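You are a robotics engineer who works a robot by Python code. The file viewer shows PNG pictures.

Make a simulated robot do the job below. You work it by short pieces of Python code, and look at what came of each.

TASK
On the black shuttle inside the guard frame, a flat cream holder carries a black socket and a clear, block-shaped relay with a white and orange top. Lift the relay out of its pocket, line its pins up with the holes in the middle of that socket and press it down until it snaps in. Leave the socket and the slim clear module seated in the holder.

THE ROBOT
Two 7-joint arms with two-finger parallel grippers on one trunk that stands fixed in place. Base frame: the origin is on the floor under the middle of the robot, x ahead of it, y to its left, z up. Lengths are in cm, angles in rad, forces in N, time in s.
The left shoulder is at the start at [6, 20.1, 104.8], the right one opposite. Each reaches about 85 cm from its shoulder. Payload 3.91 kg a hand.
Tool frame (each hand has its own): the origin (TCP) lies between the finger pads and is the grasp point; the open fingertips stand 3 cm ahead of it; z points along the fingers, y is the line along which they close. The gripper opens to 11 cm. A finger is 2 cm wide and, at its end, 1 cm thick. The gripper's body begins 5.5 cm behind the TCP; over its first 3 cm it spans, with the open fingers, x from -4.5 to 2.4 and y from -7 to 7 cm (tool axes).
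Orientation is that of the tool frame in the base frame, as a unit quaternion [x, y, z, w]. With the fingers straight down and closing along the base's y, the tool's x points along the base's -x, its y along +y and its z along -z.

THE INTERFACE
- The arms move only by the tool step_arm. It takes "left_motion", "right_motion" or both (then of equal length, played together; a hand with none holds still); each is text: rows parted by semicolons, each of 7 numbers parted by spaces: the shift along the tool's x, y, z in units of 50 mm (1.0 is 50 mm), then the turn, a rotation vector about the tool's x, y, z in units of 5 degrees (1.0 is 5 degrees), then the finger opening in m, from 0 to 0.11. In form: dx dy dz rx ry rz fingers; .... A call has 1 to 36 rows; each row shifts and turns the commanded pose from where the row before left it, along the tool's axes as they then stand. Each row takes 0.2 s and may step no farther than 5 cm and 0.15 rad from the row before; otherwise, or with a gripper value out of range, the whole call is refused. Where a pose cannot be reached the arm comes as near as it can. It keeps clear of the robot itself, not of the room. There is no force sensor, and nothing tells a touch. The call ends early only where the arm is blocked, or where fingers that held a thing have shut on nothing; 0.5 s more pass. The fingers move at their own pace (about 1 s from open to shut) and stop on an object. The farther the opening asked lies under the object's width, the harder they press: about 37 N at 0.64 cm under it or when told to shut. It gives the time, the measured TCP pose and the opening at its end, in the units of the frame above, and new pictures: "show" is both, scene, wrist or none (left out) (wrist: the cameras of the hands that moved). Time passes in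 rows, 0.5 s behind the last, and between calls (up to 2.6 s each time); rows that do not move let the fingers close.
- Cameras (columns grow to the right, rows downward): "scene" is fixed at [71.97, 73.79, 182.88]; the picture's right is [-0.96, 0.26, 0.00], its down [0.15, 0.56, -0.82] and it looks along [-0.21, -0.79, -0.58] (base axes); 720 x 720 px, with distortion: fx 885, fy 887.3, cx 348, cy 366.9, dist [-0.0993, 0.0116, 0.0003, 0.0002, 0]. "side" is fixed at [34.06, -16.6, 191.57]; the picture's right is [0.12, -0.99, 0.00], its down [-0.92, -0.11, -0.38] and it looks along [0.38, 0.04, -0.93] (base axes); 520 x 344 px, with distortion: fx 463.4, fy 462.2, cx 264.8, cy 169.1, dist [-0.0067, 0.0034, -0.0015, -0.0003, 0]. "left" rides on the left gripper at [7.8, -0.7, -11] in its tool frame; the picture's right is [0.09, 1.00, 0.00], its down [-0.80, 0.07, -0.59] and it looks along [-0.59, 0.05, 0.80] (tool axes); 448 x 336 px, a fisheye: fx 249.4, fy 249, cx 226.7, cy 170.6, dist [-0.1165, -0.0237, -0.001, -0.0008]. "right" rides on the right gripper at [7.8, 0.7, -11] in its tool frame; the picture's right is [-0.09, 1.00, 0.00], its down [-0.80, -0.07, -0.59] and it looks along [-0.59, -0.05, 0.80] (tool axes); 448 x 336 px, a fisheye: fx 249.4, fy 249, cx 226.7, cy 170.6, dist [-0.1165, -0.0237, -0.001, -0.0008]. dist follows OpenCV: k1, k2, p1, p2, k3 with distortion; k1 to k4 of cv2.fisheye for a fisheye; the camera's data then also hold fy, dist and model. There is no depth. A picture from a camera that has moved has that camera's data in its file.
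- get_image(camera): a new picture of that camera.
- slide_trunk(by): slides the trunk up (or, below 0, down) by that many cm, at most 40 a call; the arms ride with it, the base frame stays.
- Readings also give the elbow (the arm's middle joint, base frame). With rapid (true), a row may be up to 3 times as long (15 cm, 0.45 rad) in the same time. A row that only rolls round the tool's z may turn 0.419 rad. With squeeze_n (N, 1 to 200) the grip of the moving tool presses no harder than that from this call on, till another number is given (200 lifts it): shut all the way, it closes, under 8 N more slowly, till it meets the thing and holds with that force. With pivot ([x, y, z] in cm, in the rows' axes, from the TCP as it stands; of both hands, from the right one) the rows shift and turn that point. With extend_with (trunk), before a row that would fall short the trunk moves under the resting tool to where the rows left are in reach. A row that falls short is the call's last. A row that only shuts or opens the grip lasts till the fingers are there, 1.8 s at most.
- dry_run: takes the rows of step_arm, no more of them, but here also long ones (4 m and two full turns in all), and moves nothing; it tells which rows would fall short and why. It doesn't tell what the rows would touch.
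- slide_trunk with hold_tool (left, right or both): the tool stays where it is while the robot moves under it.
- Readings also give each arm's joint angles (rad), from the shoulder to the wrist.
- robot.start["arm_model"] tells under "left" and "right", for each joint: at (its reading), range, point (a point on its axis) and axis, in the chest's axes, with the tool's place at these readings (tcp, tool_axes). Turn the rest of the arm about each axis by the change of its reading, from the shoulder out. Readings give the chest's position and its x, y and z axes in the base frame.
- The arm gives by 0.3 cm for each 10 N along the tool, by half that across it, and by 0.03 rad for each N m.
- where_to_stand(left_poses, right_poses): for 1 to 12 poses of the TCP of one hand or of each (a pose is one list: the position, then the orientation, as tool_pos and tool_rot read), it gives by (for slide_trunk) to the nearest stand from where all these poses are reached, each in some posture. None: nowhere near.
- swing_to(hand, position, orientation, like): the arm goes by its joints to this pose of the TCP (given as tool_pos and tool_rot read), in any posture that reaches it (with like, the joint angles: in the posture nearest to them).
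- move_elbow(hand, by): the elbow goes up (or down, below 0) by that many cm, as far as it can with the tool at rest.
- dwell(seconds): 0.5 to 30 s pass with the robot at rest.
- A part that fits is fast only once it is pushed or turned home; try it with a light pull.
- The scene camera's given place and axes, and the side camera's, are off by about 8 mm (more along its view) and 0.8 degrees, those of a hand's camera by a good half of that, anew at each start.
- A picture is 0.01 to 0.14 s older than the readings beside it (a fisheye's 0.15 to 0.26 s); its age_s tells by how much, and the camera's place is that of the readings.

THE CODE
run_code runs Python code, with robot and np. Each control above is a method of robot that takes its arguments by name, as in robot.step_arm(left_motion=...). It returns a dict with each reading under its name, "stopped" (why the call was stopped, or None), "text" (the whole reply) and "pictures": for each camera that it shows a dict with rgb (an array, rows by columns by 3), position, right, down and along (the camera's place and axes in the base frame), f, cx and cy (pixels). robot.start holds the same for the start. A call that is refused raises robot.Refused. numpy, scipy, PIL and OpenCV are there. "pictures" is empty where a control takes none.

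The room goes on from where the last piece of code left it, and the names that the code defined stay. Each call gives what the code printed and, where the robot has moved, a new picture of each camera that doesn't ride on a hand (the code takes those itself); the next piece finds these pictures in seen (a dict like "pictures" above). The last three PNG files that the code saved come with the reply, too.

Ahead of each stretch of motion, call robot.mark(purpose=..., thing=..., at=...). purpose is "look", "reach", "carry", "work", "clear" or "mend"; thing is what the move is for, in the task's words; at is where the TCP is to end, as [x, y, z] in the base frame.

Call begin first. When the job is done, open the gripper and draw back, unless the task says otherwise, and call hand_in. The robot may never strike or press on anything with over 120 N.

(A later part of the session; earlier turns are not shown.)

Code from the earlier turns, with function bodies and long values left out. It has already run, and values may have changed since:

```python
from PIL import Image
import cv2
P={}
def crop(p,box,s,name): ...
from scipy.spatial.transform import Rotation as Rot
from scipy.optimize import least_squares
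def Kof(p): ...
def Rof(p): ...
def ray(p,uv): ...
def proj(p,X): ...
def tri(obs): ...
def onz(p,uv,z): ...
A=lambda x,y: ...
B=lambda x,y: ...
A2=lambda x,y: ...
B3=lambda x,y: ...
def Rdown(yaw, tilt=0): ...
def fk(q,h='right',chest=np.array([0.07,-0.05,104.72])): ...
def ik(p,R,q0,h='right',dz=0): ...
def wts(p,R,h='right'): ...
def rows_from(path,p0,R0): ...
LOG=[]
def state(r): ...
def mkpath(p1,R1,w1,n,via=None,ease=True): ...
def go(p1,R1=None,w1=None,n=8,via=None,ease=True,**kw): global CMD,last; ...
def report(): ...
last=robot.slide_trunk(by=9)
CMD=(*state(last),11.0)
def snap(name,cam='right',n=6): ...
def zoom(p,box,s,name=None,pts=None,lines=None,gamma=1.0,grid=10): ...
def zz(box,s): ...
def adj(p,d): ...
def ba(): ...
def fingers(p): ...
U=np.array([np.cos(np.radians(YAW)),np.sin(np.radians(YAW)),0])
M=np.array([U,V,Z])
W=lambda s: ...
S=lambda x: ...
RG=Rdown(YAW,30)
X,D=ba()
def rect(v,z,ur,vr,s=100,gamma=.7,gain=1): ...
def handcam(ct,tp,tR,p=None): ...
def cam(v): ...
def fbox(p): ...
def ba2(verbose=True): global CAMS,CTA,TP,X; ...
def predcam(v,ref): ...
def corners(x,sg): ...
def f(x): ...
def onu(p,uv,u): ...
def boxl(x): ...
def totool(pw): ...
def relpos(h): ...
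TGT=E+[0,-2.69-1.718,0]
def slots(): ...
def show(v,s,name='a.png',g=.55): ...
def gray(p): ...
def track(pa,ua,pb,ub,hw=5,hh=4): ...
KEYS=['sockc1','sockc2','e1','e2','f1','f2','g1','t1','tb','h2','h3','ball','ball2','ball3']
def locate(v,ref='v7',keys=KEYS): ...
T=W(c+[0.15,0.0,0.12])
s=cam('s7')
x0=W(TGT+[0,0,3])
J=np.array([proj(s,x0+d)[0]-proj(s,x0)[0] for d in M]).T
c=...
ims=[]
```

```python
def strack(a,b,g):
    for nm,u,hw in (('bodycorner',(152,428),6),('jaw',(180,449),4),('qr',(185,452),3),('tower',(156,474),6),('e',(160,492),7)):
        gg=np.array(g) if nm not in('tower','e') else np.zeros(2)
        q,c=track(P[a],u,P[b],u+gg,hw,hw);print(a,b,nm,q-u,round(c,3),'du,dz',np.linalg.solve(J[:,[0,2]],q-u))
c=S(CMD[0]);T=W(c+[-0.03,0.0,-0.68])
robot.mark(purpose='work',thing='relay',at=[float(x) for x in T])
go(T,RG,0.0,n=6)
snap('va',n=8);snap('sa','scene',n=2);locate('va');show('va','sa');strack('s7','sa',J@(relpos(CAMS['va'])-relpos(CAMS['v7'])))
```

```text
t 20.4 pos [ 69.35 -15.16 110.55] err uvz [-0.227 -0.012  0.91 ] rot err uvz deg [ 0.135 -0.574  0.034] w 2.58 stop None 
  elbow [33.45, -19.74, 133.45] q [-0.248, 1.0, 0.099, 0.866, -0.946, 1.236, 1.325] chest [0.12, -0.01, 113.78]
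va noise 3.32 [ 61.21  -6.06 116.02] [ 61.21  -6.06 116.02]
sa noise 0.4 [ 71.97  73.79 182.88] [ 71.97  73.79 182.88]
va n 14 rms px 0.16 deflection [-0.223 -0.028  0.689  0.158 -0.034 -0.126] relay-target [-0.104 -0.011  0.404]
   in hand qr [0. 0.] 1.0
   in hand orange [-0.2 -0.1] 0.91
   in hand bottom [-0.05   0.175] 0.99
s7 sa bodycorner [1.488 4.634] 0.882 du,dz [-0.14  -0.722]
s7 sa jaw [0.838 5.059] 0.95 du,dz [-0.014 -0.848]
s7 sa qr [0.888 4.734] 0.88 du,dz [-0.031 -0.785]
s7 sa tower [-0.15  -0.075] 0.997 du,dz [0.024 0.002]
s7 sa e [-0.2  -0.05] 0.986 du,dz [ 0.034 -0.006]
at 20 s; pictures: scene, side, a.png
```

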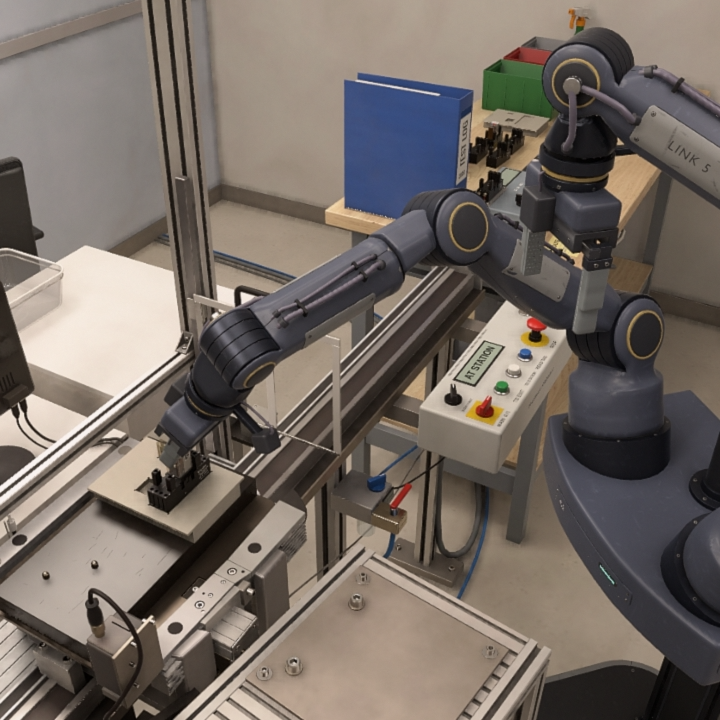

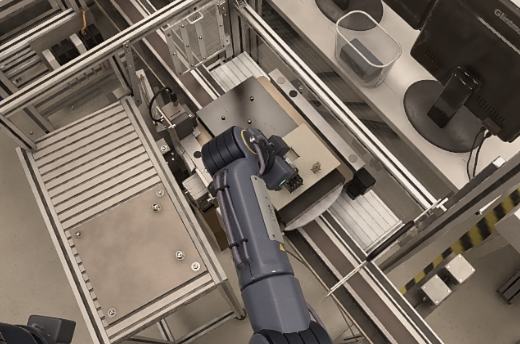

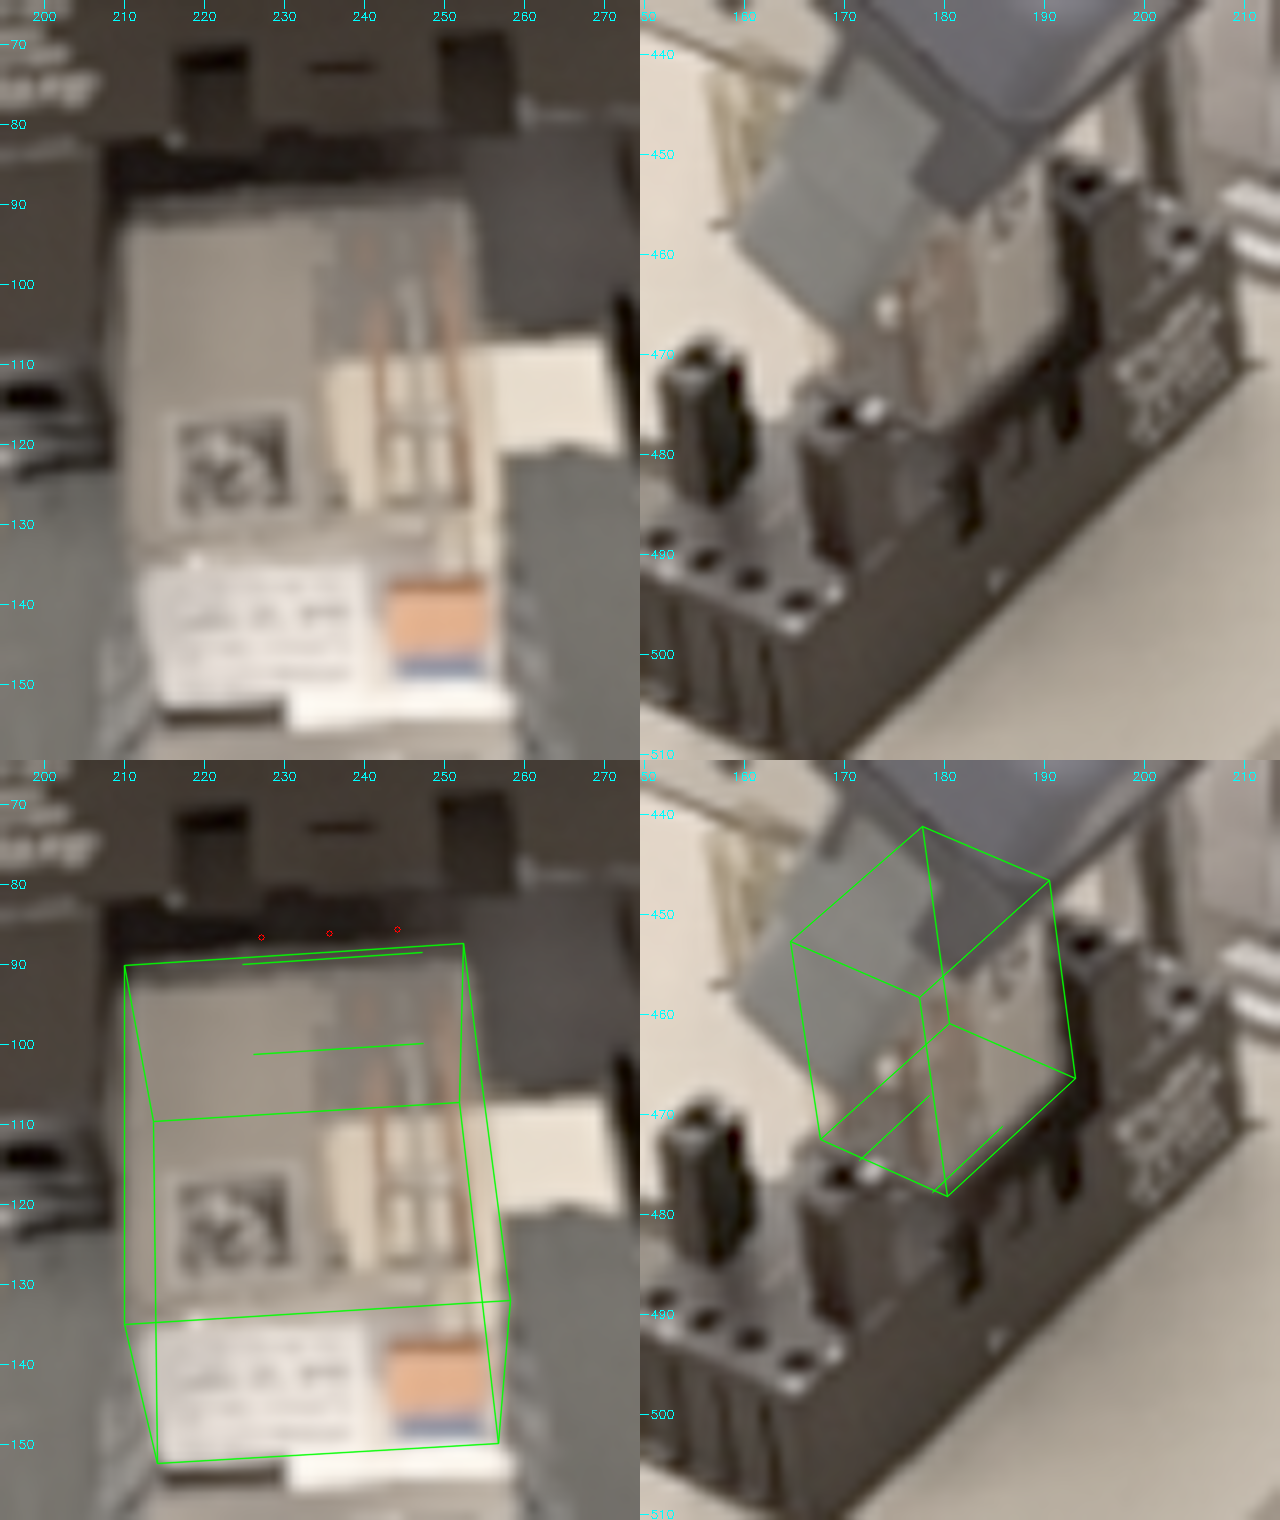

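```python
c=S(CMD[0]);T=W(c+[0.03,0.0,-0.75])
robot.mark(purpose='work',thing='relay',at=[float(x) for x in T])
go(T,RG,0.0,n=6)
snap('vb',n=8);snap('sb','scene',n=2);locate('vb');show('vb','sb');strack('s7','sb',J@(relpos(CAMS['vb'])-relpos(CAMS['v7'])))
```

```text
t 21.7 pos [ 69.36 -15.23 110.25] err uvz [-0.2   -0.054  1.36 ] rot err uvz deg [-0.003 -0.663 -0.268] w 2.58 stop None 
  elbow [33.77, -19.9, 133.24] q [-0.246, 1.005, 0.098, 0.86, -0.946, 1.234, 1.325] chest [0.03, 0.02, 113.77]
vb noise 4.55 [ 61.23  -6.01 115.77] [ 61.23  -6.01 115.77]
sb noise 0.4 [ 71.97  73.79 182.88] [ 71.97  73.79 182.88]
vb n 8 rms px 1.74 deflection [ 0.053 -0.516  0.713  2.245  0.013  0.808] relay-target [ 0.196 -0.291 -0.319]
   in hand qr [-0.025  0.025] 0.99
   in hand orange [-0.225 -0.025] 0.91
   in hand bottom [-0.15   0.325] 0.98
s7 sb bodycorner [1.657 5.625] 0.845 du,dz [-0.143 -0.888]
s7 sb jaw [1.132 5.9  ] 0.964 du,dz [-0.043 -0.977]
s7 sb qr [1.007 5.625] 0.875 du,dz [-0.029 -0.937]
s7 sb tower [-0.175 -0.05 ] 0.996 du,dz [ 0.03  -0.004]
s7 sb e [-0.2  -0.05] 0.985 du,dz [ 0.034 -0.006]
at 22 s; pictures: scene, side, a.png
```

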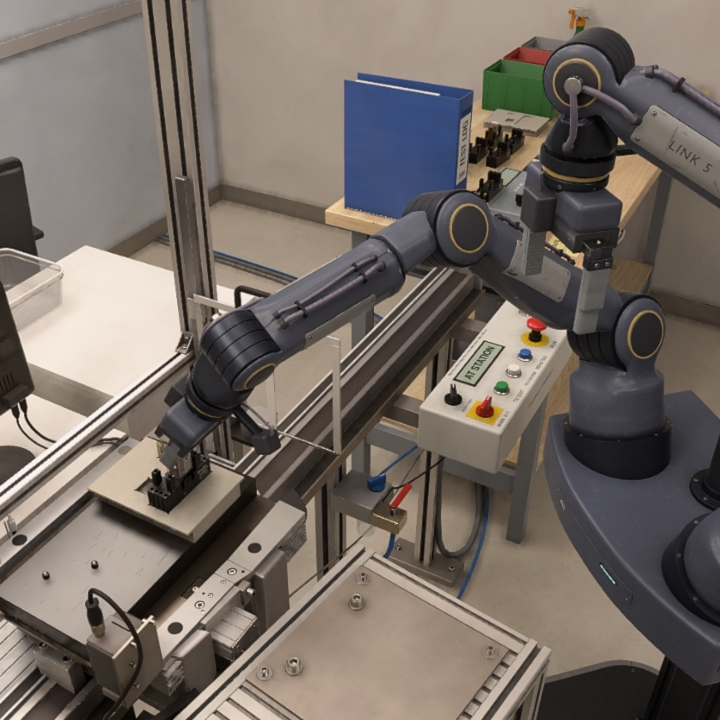

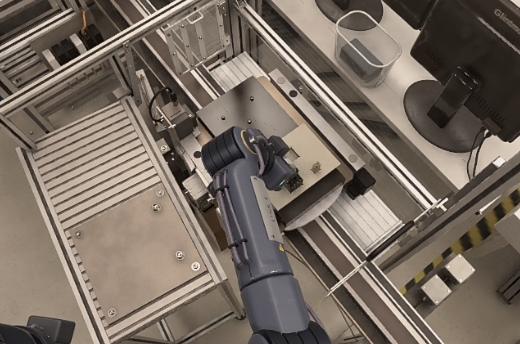

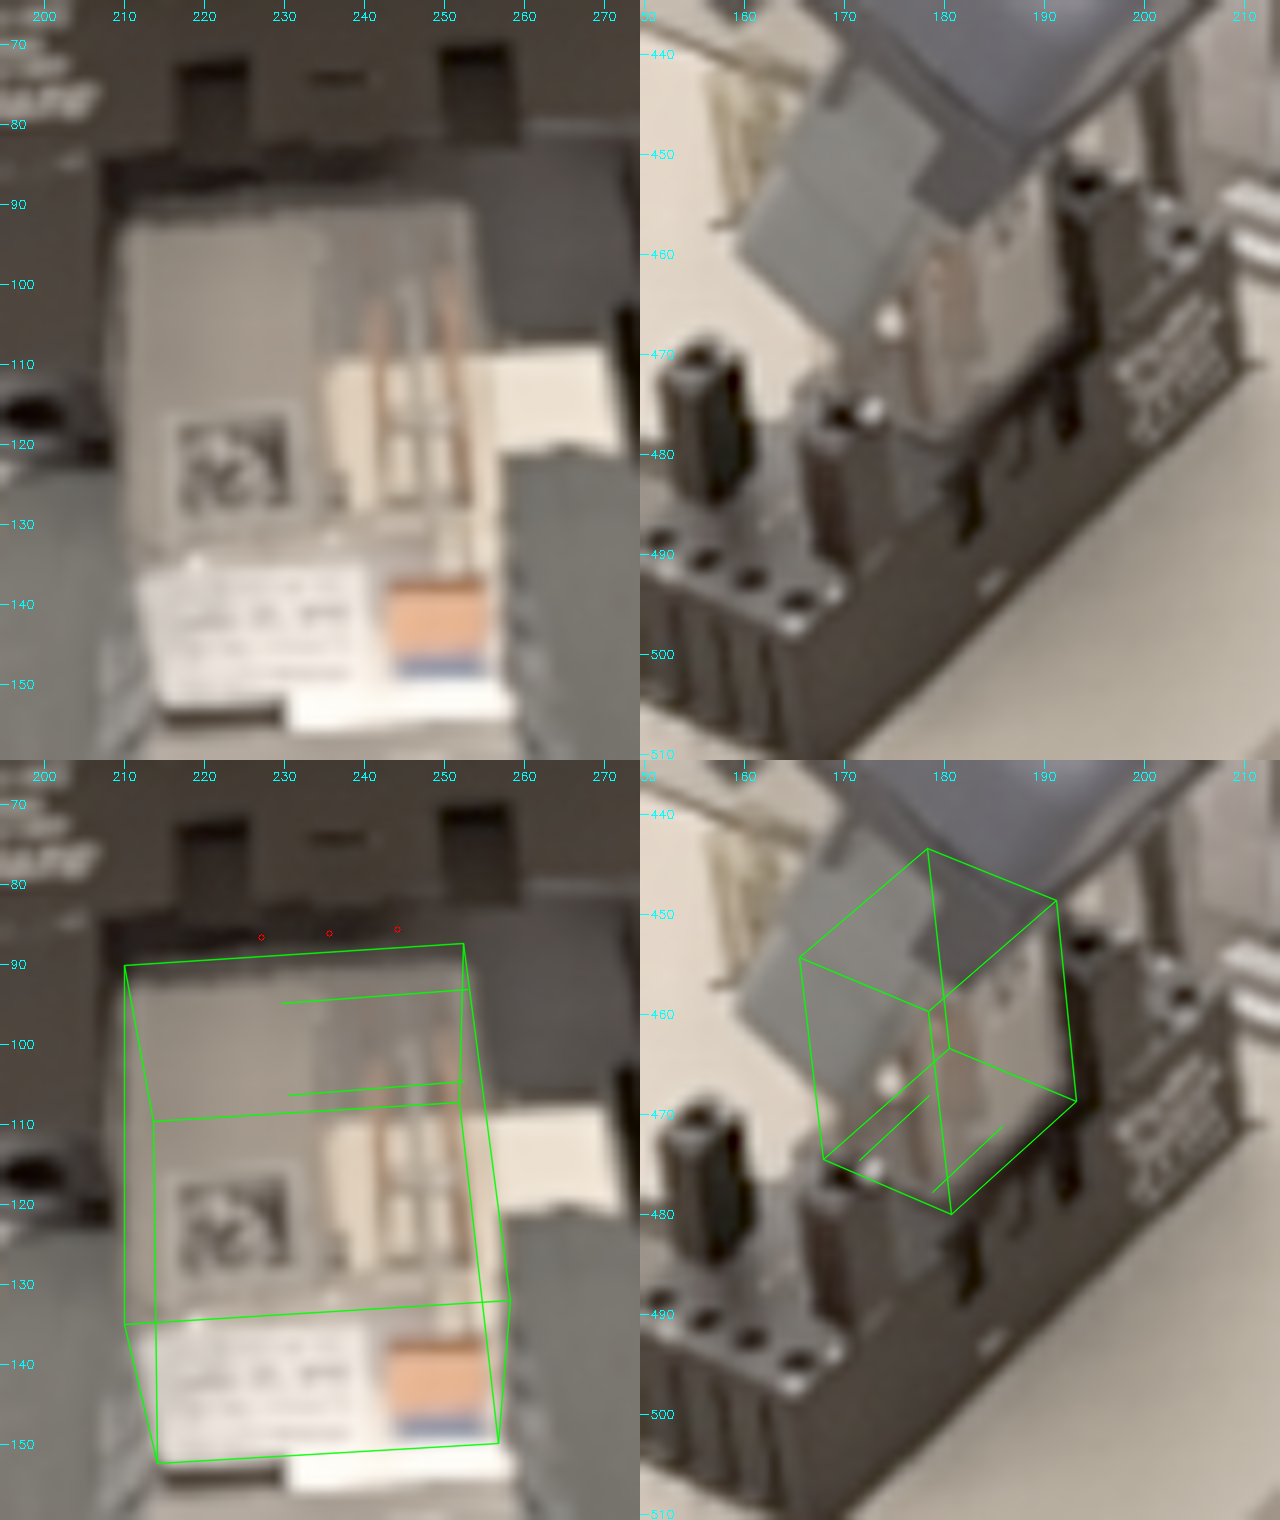

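```python
def locate(v,init,ref='v7',keys=KEYS,shift=(0,0,0)):
    h0=predcam(v,ref);Xs=np.array([X[k] for k in keys]);ua=proj(CAMS[ref],Xs)
    hi=handcam(CTA,CAMS[init]['tp']+np.array(shift)@M,CAMS[init]['tR'],P[v]);ub=proj(hi,Xs)
    m=[track(P[ref],a,P[v],b) for a,b in zip(ua,ub)];ok=np.array([x[1]>.85 for x in m]);uv=np.array([x[0] for x in m])
    Xs=Xs+np.array([0*U if k[0] in 'hbs' else .03*U for k in keys])
    mk=lambda x:handcam(CTA,hi['tp']+x[:3]@M,Rot.from_rotvec(np.radians(x[3:]@M))*h0['tR'],P[v])
    s=least_squares(lambda x:np.r_[((proj(mk(x),Xs[ok])-uv[ok])/.25).ravel(),x[:3]/.5,x[3:]/.6],np.zeros(6),loss='soft_l1')
    CAMS[v]=mk(s.x)
    print(v,'n',ok.sum(),'rms px',(np.sqrt(np.mean(s.fun[:-6]**2))*.25).round(2),'deflection',M@(CAMS[v]['tp']-h0['tp']),s.x[3:],'relay-target',relpos(CAMS[v])-TGT)
    print('   px rows',dict(zip(keys,np.round(uv[:,1]-ua[:,1],2).tolist())))
    print('   finger low corner',S(CAMS[v]['tR'].apply([.97,-1.5,3])+CAMS[v]['tp']),'qr',track(P['v7'],(223.5,122.5),P[v],(223.5,122.5),9,8))
locate('v9','v9');locate('va','va');locate('vb','va');show('vb','sb')
ims=[]
for v in ('v9','va','vb'):
    q=dict(P[v]);q['avg']=q['avg']*2;ims.append(zoom(q,(185,72,225,140),14,gamma=.8,grid=5))
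Image.fromarray(np.hstack(ims)).save('b.png')
```

```text
v9 n 14 rms px 0.14 deflection [-0.228 -0.007  0.22 ] [-0.016  0.216 -0.119] relay-target [-0.101 -0.007  0.61 ]
   px rows {'sockc1': 4.2, 'sockc2': 4.54, 'e1': 5.29, 'e2': 5.13, 'f1': 5.52, 'f2': 5.32, 'g1': 5.43, 't1': 6.51, 'tb': 6.2, 'h2': 3.2, 'h3': 4.11, 'ball': 3.19, 'ball2': 3.11, 'ball3': 3.12}
   finger low corner [-3.618 -4.193  7.732] qr (array([223.5, 122.5]), 0.9991437792778015)
va n 14 rms px 0.12 deflection [-0.2   -0.027  0.696] [ 0.15   0.067 -0.123] relay-target [-0.09  -0.011  0.409]
   px rows {'sockc1': 5.54, 'sockc2': 6.16, 'e1': 7.28, 'e2': 7.08, 'f1': 7.68, 'f2': 7.5, 'g1': 7.65, 't1': 9.07, 'tb': 8.7, 'h2': 4.26, 'h3': 5.43, 'ball': 4.17, 'ball2': 3.65, 'ball3': 3.74}
   finger low corner [-3.613 -4.204  7.525] qr (array([223.5, 122.5]), 0.9980111718177795)
vb n 14 rms px 0.16 deflection [-0.265 -0.017  1.305] [ 0.156 -0.216 -0.213] relay-target [-0.099 -0.003  0.273]
   px rows {'sockc1': 6.58, 'sockc2': 7.53, 'e1': 8.74, 'e2': 8.69, 'f1': 9.35, 'f2': 9.16, 'g1': 9.32, 't1': 11.19, 'tb': 10.51, 'h2': 5.06, 'h3': 6.77, 'ball': 4.9, 'ball2': 4.29, 'ball3': 4.06}
   finger low corner [-3.635 -4.195  7.387] qr (array([223.475, 122.525]), 0.9947500228881836)
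at 22 s; pictures: a.png, b.png
```

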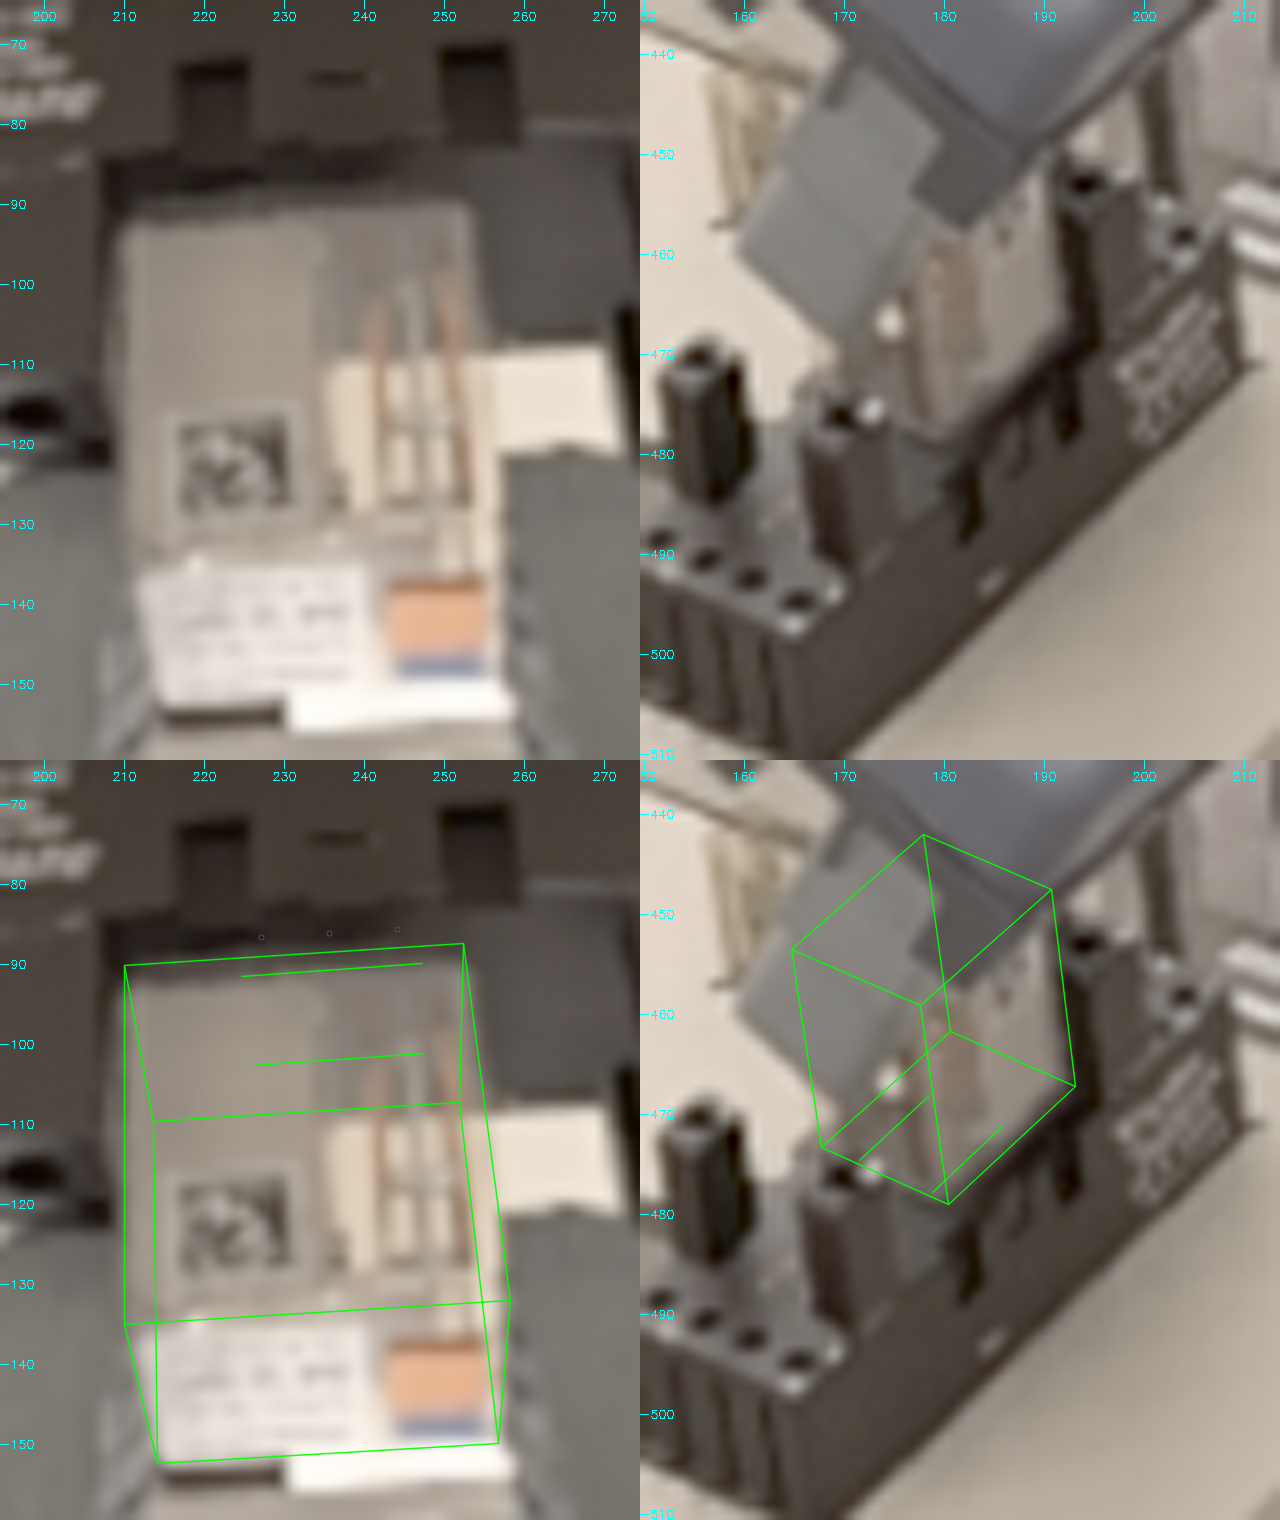

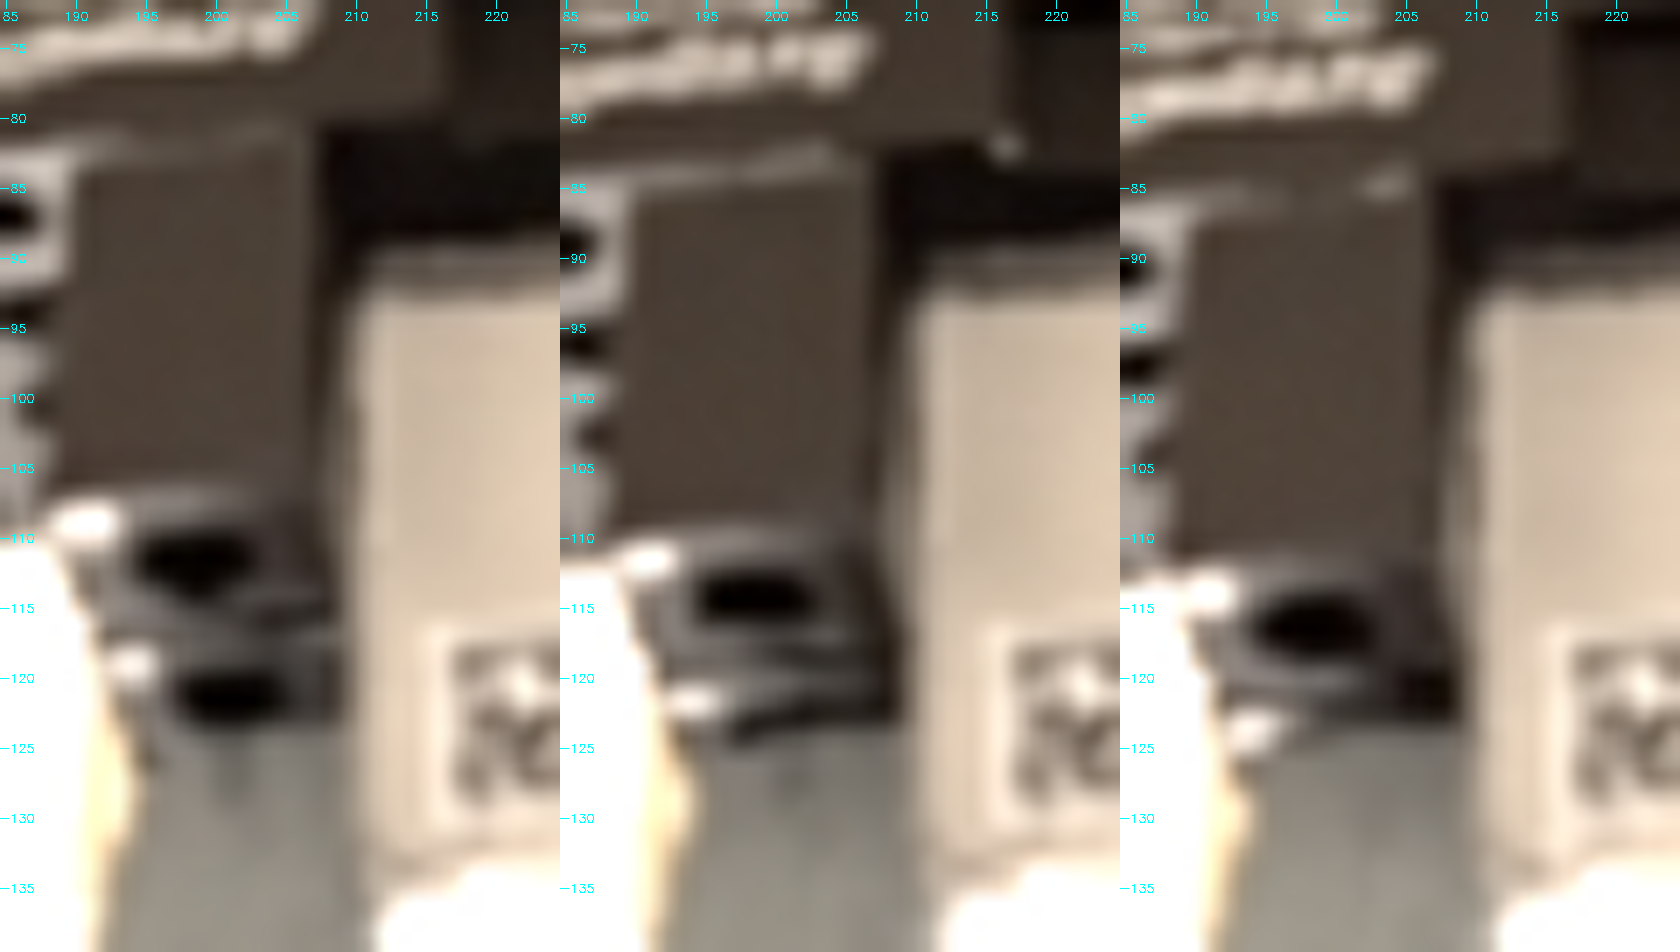

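```python
c=S(CMD[0]);T=W(c+[0.0,0.0,-0.7])
robot.mark(purpose='work',thing='relay',at=[float(x) for x in T])
go(T,RG,0.0,n=6)
snap('vc',n=8);snap('sc','scene',n=2);locate('vc','vb',shift=(0,0,-.1));show('vc','sc');strack('s7','sc',(1.1,6))
print(last['text'])
```

```text
t 23.0 pos [ 69.33 -15.22 110.22] err uvz [-0.228 -0.068  2.03 ] rot err uvz deg [ 0.338 -1.273 -0.113] w 2.58 stop None 
  elbow [33.47, -19.97, 133.32] q [-0.25, 1.005, 0.093, 0.871, -0.953, 1.222, 1.339] chest [-0.04, 0.03, 113.71]
vc noise 4.17 [ 61.14  -5.89 115.57] [ 61.14  -5.89 115.57]
sc noise 0.4 [ 71.97  73.79 182.88] [ 71.97  73.79 182.88]
vc n 14 rms px 0.14 deflection [-0.268 -0.021  1.908] [ 0.284 -0.532 -0.251] relay-target [-0.074  0.004  0.182]
   px rows {'sockc1': 6.97, 'sockc2': 8.03, 'e1': 9.12, 'e2': 9.15, 'f1': 10.39, 'f2': 10.07, 'g1': 10.22, 't1': 12.65, 'tb': 11.64, 'h2': 5.28, 'h3': 7.48, 'ball': 4.73, 'ball2': 4.38, 'ball3': 3.98}
   finger low corner [-3.622 -4.193  7.29 ] qr (array([223.425, 122.65 ]), 0.9481990933418274)
s7 sc bodycorner [2.45  6.275] 0.831 du,dz [-0.266 -0.945]
s7 sc jaw [1.775 6.375] 0.935 du,dz [-0.144 -1.014]
s7 sc qr [1.    6.475] 0.77 du,dz [-0.005 -1.09 ]
s7 sc tower [-0.15 -0.05] 0.997 du,dz [ 0.025 -0.002]
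s7 sc e [-0.225 -0.025] 0.984 du,dz [ 0.039 -0.012]
t: 23.0
left_tool_pos: [30.49, 3.5, 138.77]
left_tool_rot: [-0.001, 1.0, -0.001, 0.001]
left_width: 10.99
left_joint angles: [-1.059, 0.269, -0.22, 1.164, -0.187, 1.972, 0.791]
left_elbow: [10.42, 23.96, 147.2]
right_tool_pos: [69.33, -15.22, 110.22]
right_tool_rot: [0.371, 0.889, -0.101, 0.25]
right_width: 2.58
right_joint angles: [-0.25, 1.005, 0.093, 0.871, -0.953, 1.222, 1.339]
right_elbow: [33.47, -19.97, 133.32]
right joints allow a turn about the tool's z of: [1.745, -4.363]
trunk travel left (down, up): [-58.2, 0.8]
chest position: [-0.04, 0.03, 113.71]
chest axes: [[1.0, -0.0001, 0.0008], [0.0001, 1.0, -0.0005], [-0.0008, 0.0005, 1.0]]
at 23 s; pictures: scene, side, a.png
```

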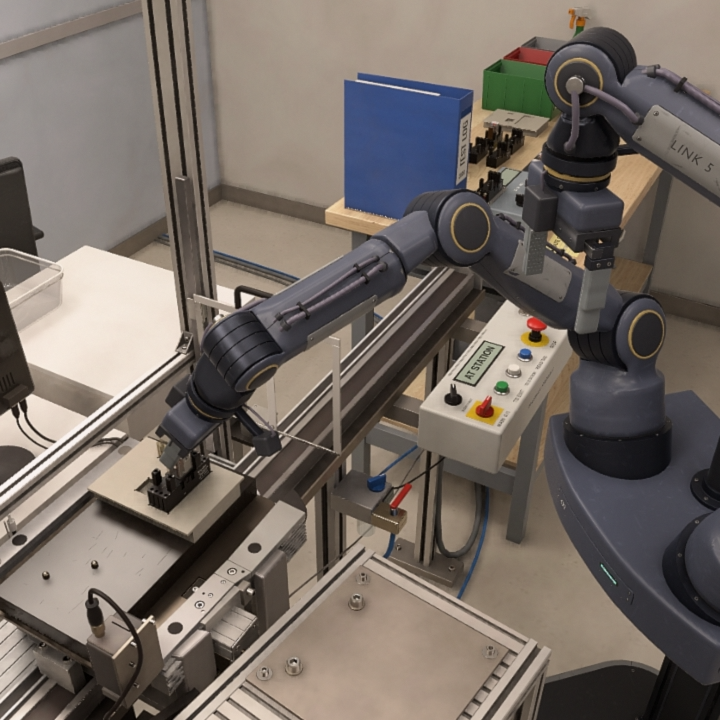

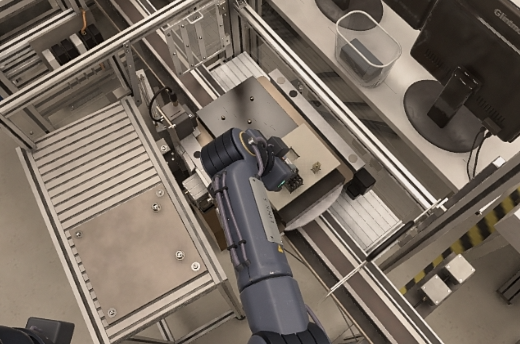

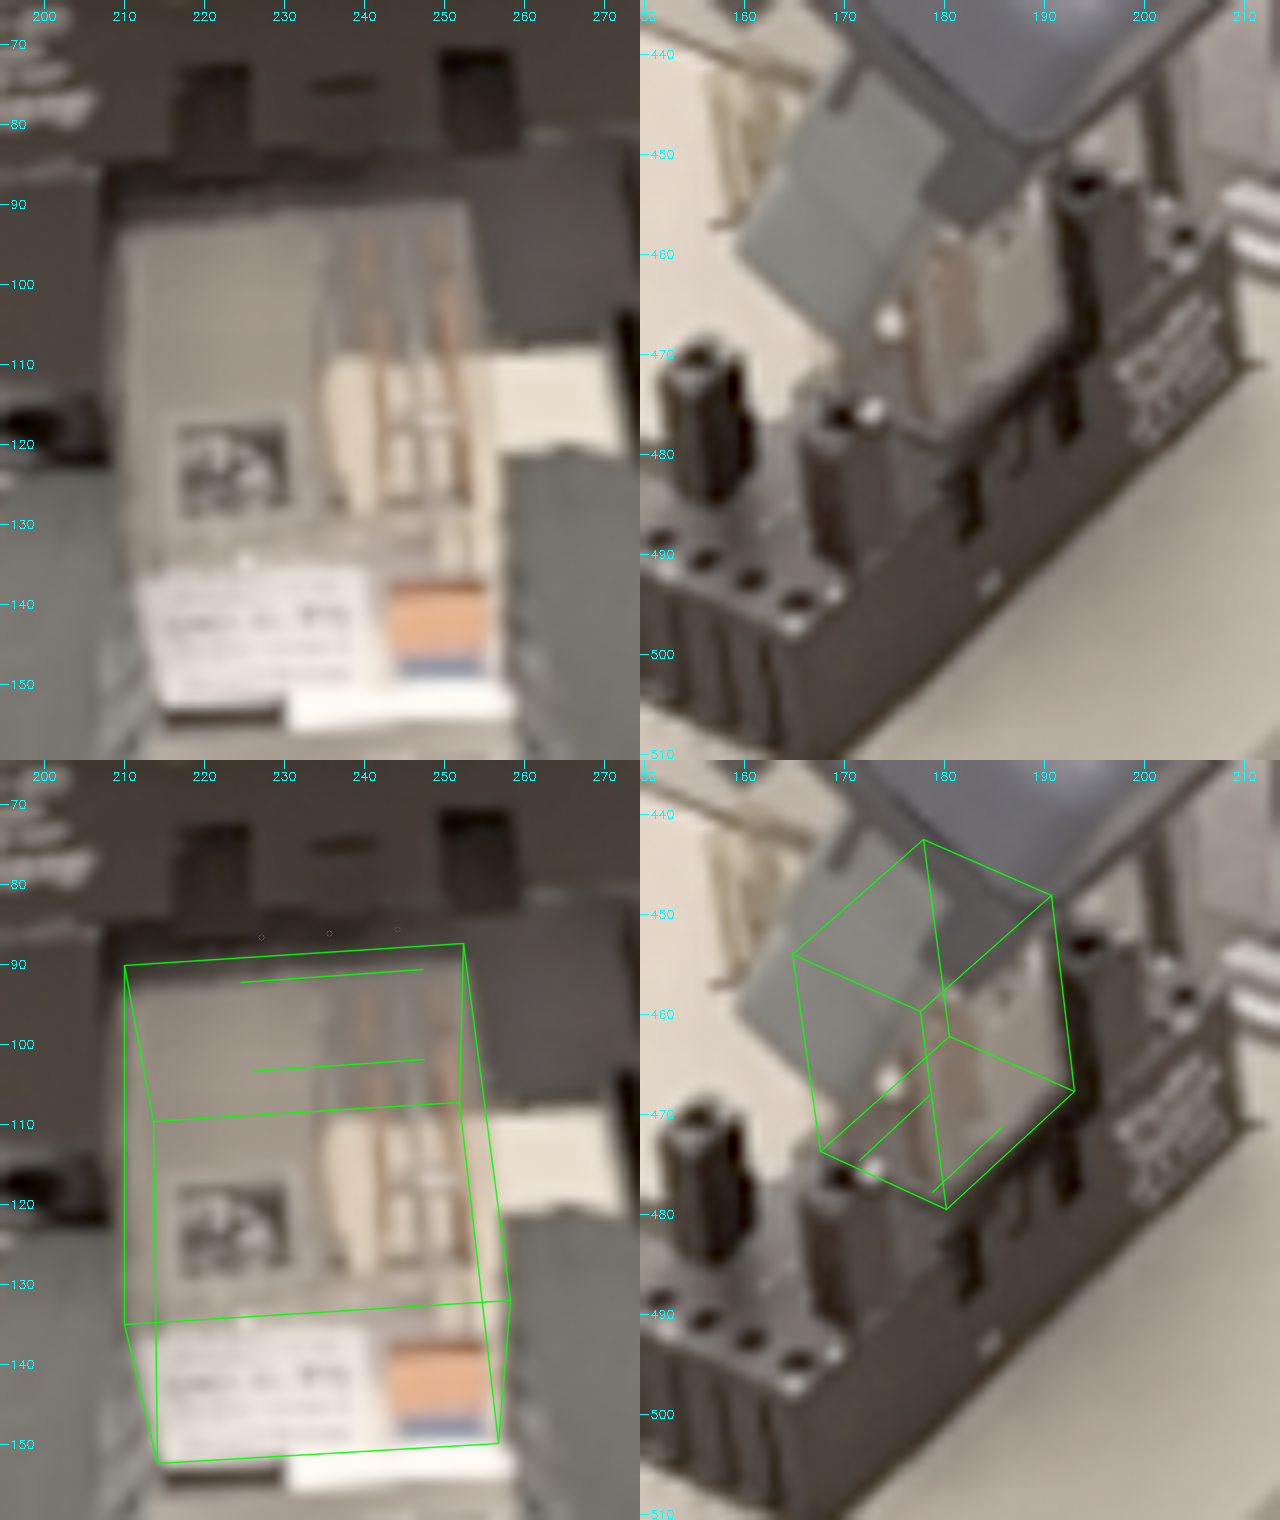

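```python
for a,b in (('s9','sa'),('sa','sb'),('sb','sc')):
    for nm,u,hw in (('glint',(174.5,466),3),('lowedge',(185,472),4),('corner',(179,476),3),('side',(189,466),3)):
        q,c=track(P[a],u,P[b],u,hw,hw);print(a,b,nm,q-u,round(c,3))
for a,b in (('v9','va'),('va','vb'),('vb','vc')):
    for nm,u,hw,hh in (('qr',(223.5,122.5),9,8),('orange',(249,143),7,6),('bottomL',(214,94),7,3),('bottomR',(249,93),7,3),('text',(192,74),14,6),('notch',(238,72),22,4),('far edge',(264,108),8,3)):
        q,c=track(P[a],u,P[b],u,hw,hh);print(a,b,nm,q-u,round(c,3))
ims=[]
for v in ('va','vb','vc'):
    q=dict(P[v]);q['avg']=q['avg']*2.5;ims.append(zoom(q,(195,74,275,98),16,gamma=.8,grid=5))
Image.fromarray(np.vstack(ims)).save('b.png')
Image.fromarray(np.hstack([zoom(P[v],(160,450,200,492),13,gamma=.55) for v in ('sa','sb','sc')])).save('a.png')
```

```text
s9 sa glint [0.35  1.225] 0.895
s9 sa lowedge [0.525 0.775] 0.99
s9 sa corner [0.225 0.6  ] 0.924
s9 sa side [0.175 1.475] 0.995
sa sb glint [0.25 1.3 ] 0.969
sa sb lowedge [0.25  0.525] 0.995
sa sb corner [0.25  0.675] 0.978
sa sb side [0.1  0.45] 0.996
sb sc glint [0.    0.025] 0.998
sb sc lowedge [ 0.05 -0.05] 0.999
sb sc corner [0. 0.] 0.993
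sb sc side [0.05 0.1 ] 0.999
v9 va qr [0. 0.] 0.999
v9 va orange [0. 0.] 0.998
v9 va bottomL [0.    0.175] 0.998
v9 va bottomR [0.025 0.275] 0.998
v9 va text [-0.25  2.05] 0.952
v9 va notch [0.025 1.75 ] 0.975
v9 va far edge [0.075 1.3  ] 0.995
va vb qr [-0.025  0.025] 0.998
va vb orange [0.05 0.  ] 0.997
va vb bottomL [-0.175  0.15 ] 0.997
va vb bottomR [-0.1    0.225] 0.99
va vb text [-0.05  1.45] 0.974
va vb notch [0.1  1.35] 0.958
va vb far edge [0.2   0.925] 0.995
vb vc qr [-0.05   0.125] 0.958
vb vc orange [0.05 0.1 ] 0.986
vb vc bottomL [-0.075  0.375] 0.993
vb vc bottomR [-0.275  0.025] 0.988
vb vc text [-0.375  0.875] 0.945
vb vc notch [0.125 0.675] 0.966
vb vc far edge [0.05 0.3 ] 0.996
at 23 s; pictures: b.png, a.png
```

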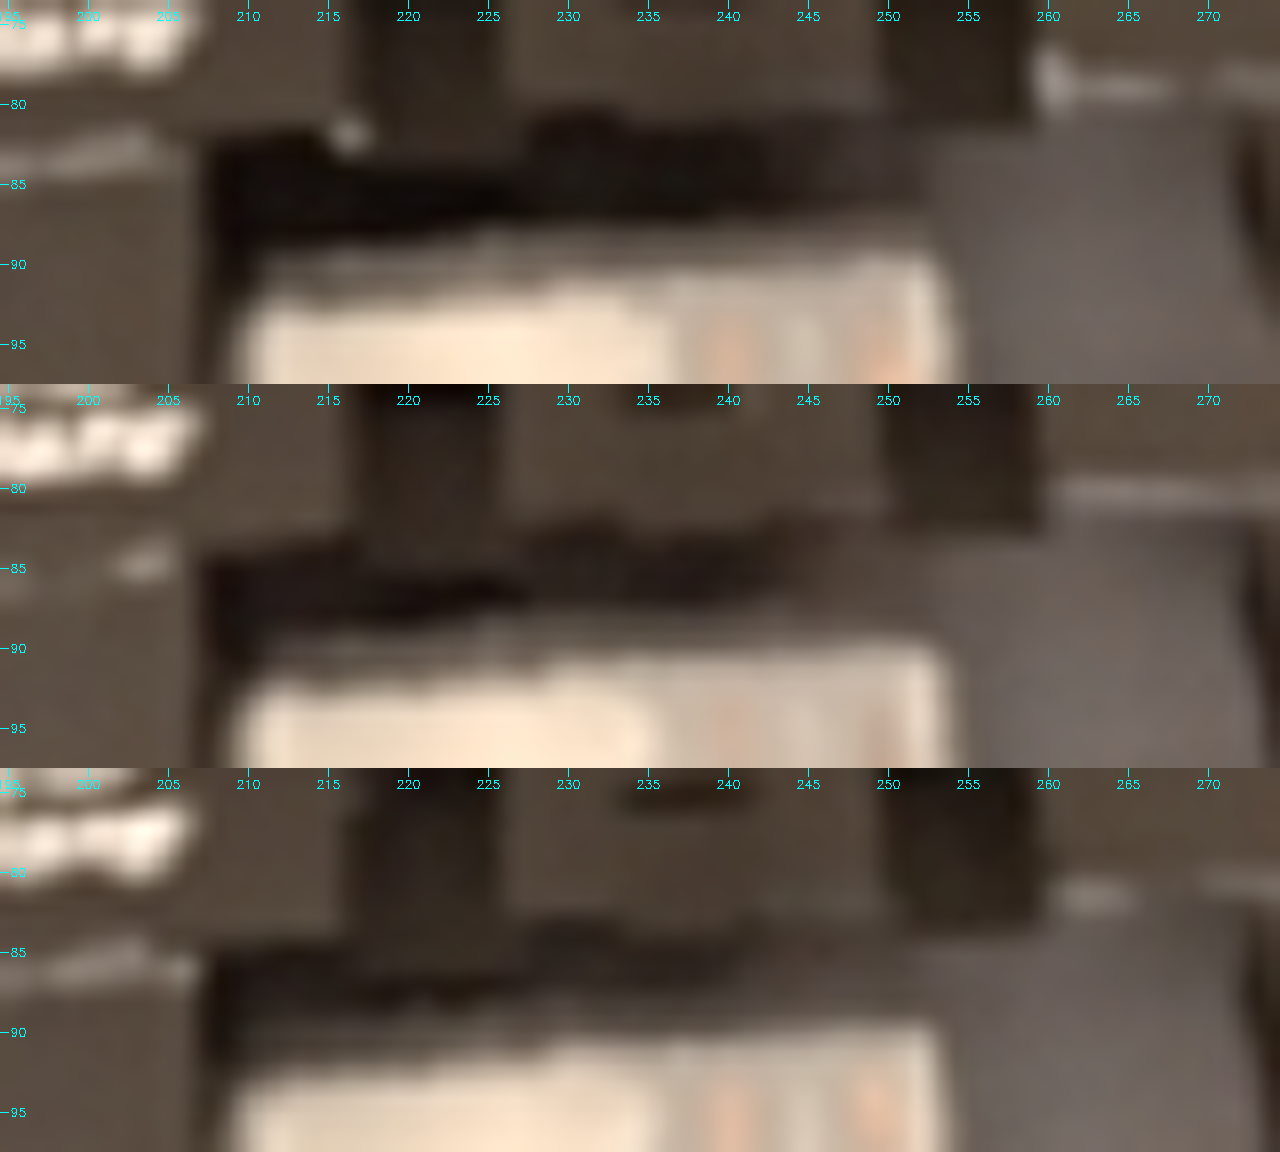

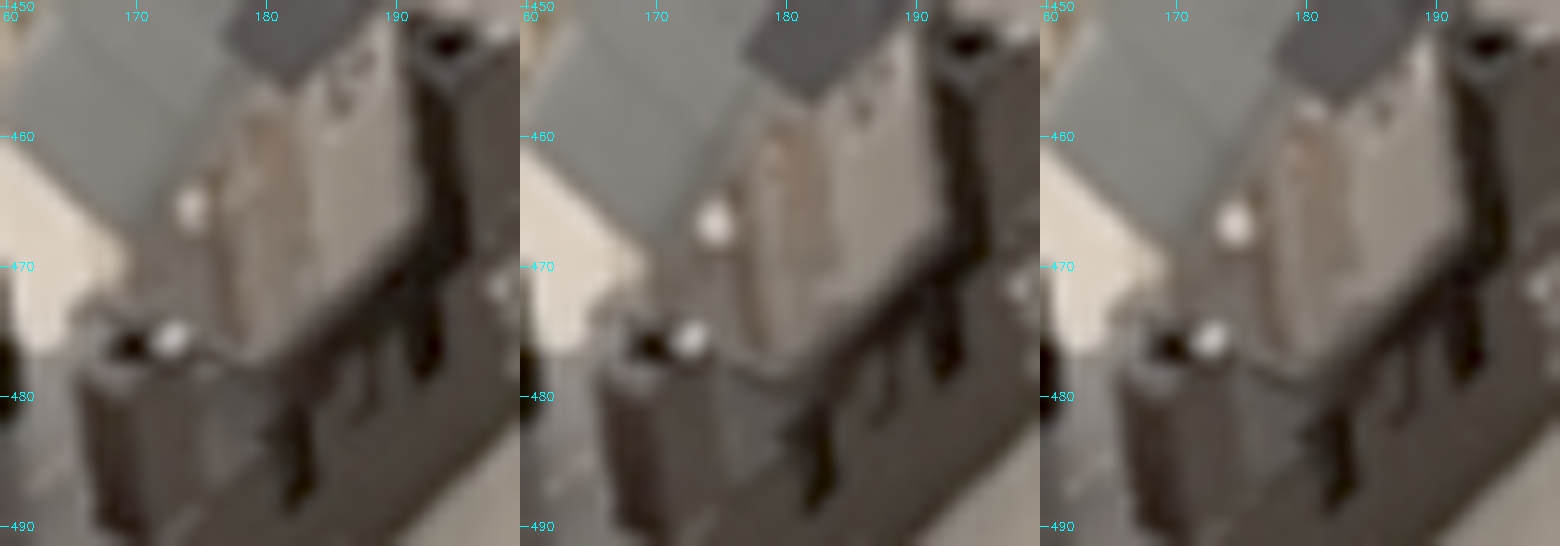

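```python
T=W([-4.19,-2.69,10.3])
robot.mark(purpose='work',thing='relay',at=[float(x) for x in T])
go(T,RG,0.0,n=8)
snap('vd',n=8);snap('sd','scene',n=2);locate('vd','vb',keys=['e1','e2','f1','f2','g1','t1','tb']);show('vd','sd');strack('s7','sd',(.8,4.5))
for a,b in (('vb','vd'),('vc','vd')):
    for nm,u,hw,hh in (('qr',(223.5,122.5),9,8),('bottomL',(214,94),7,3),('bottomR',(249,93),7,3),('text',(192,74),14,6),('notch',(238,72),22,4),('far edge',(264,108),8,3),('h2',tuple(proj(cam('vb'),X['h2'])[0]),5,5)):
        q,c=track(P[a],u,P[b],u,hw,hh);print(a,b,nm,q-u,round(c,3))
Image.fromarray(np.hstack([zoom(P[v],(135,435,220,520),9,gamma=.6) for v in ('sc','sd')])).save('b.png')
```

```text
t 24.9 pos [ 69.3  -15.08 110.5 ] err uvz [-0.204  0.009  0.2  ] rot err uvz deg [-0.088 -0.035  0.019] w 2.58 stop None 
  elbow [33.56, -19.77, 133.5] q [-0.25, 0.998, 0.096, 0.862, -0.934, 1.241, 1.316] chest [0.13, 0.04, 113.76]
vd noise 4.82 [ 61.28  -6.24 116.09] [ 61.28  -6.24 116.09]
sd noise 0.4 [ 71.97  73.79 182.88] [ 71.97  73.79 182.88]
vd n 7 rms px 0.13 deflection [-0.138 -0.031 -0.21 ] [ 0.417 -0.855 -0.113] relay-target [-0.059  0.009  0.181]
   px rows {'e1': 9.07, 'e2': 9.15, 'f1': 10.38, 'f2': 10.06, 'g1': 10.18, 't1': 12.62, 'tb': 11.63}
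   finger low corner [-3.616 -4.195  7.283] qr (array([223.45 , 122.675]), 0.9312064051628113)
s7 sd bodycorner [0.8 4.4] 0.898 du,dz [-0.024 -0.732]
s7 sd jaw [0.55 4.55] 0.975 du,dz [ 0.024 -0.778]
s7 sd qr [0.875 4.   ] 0.882 du,dz [-0.048 -0.654]
s7 sd tower [ 0.025 -0.9  ] 0.992 du,dz [-0.028  0.164]
s7 sd e [ 0.15 -1.  ] 0.973 du,dz [-0.053  0.191]
vb vd qr [-0.025  0.175] 0.939
vb vd bottomL [-0.05   0.075] 0.992
vb vd bottomR [-0.2   -0.025] 0.989
vb vd text [-0.475  0.825] 0.933
vb vd notch [0.1   0.525] 0.975
vb vd far edge [0.3   0.725] 0.994
vb vd h2 [0.15 0.2 ] 0.992
vc vd qr [0.025 0.025] 0.994
vc vd bottomL [ 0.2   -0.225] 0.996
vc vd bottomR [ 0.05 -0.05] 0.996
vc vd text [-0.125 -0.05 ] 0.995
vc vd notch [-0.1  -0.15] 0.987
vc vd far edge [0.25 0.4 ] 0.994
vc vd h2 [-0.175  0.125] 0.99
at 25 s; pictures: scene, side, a.png, b.png
```

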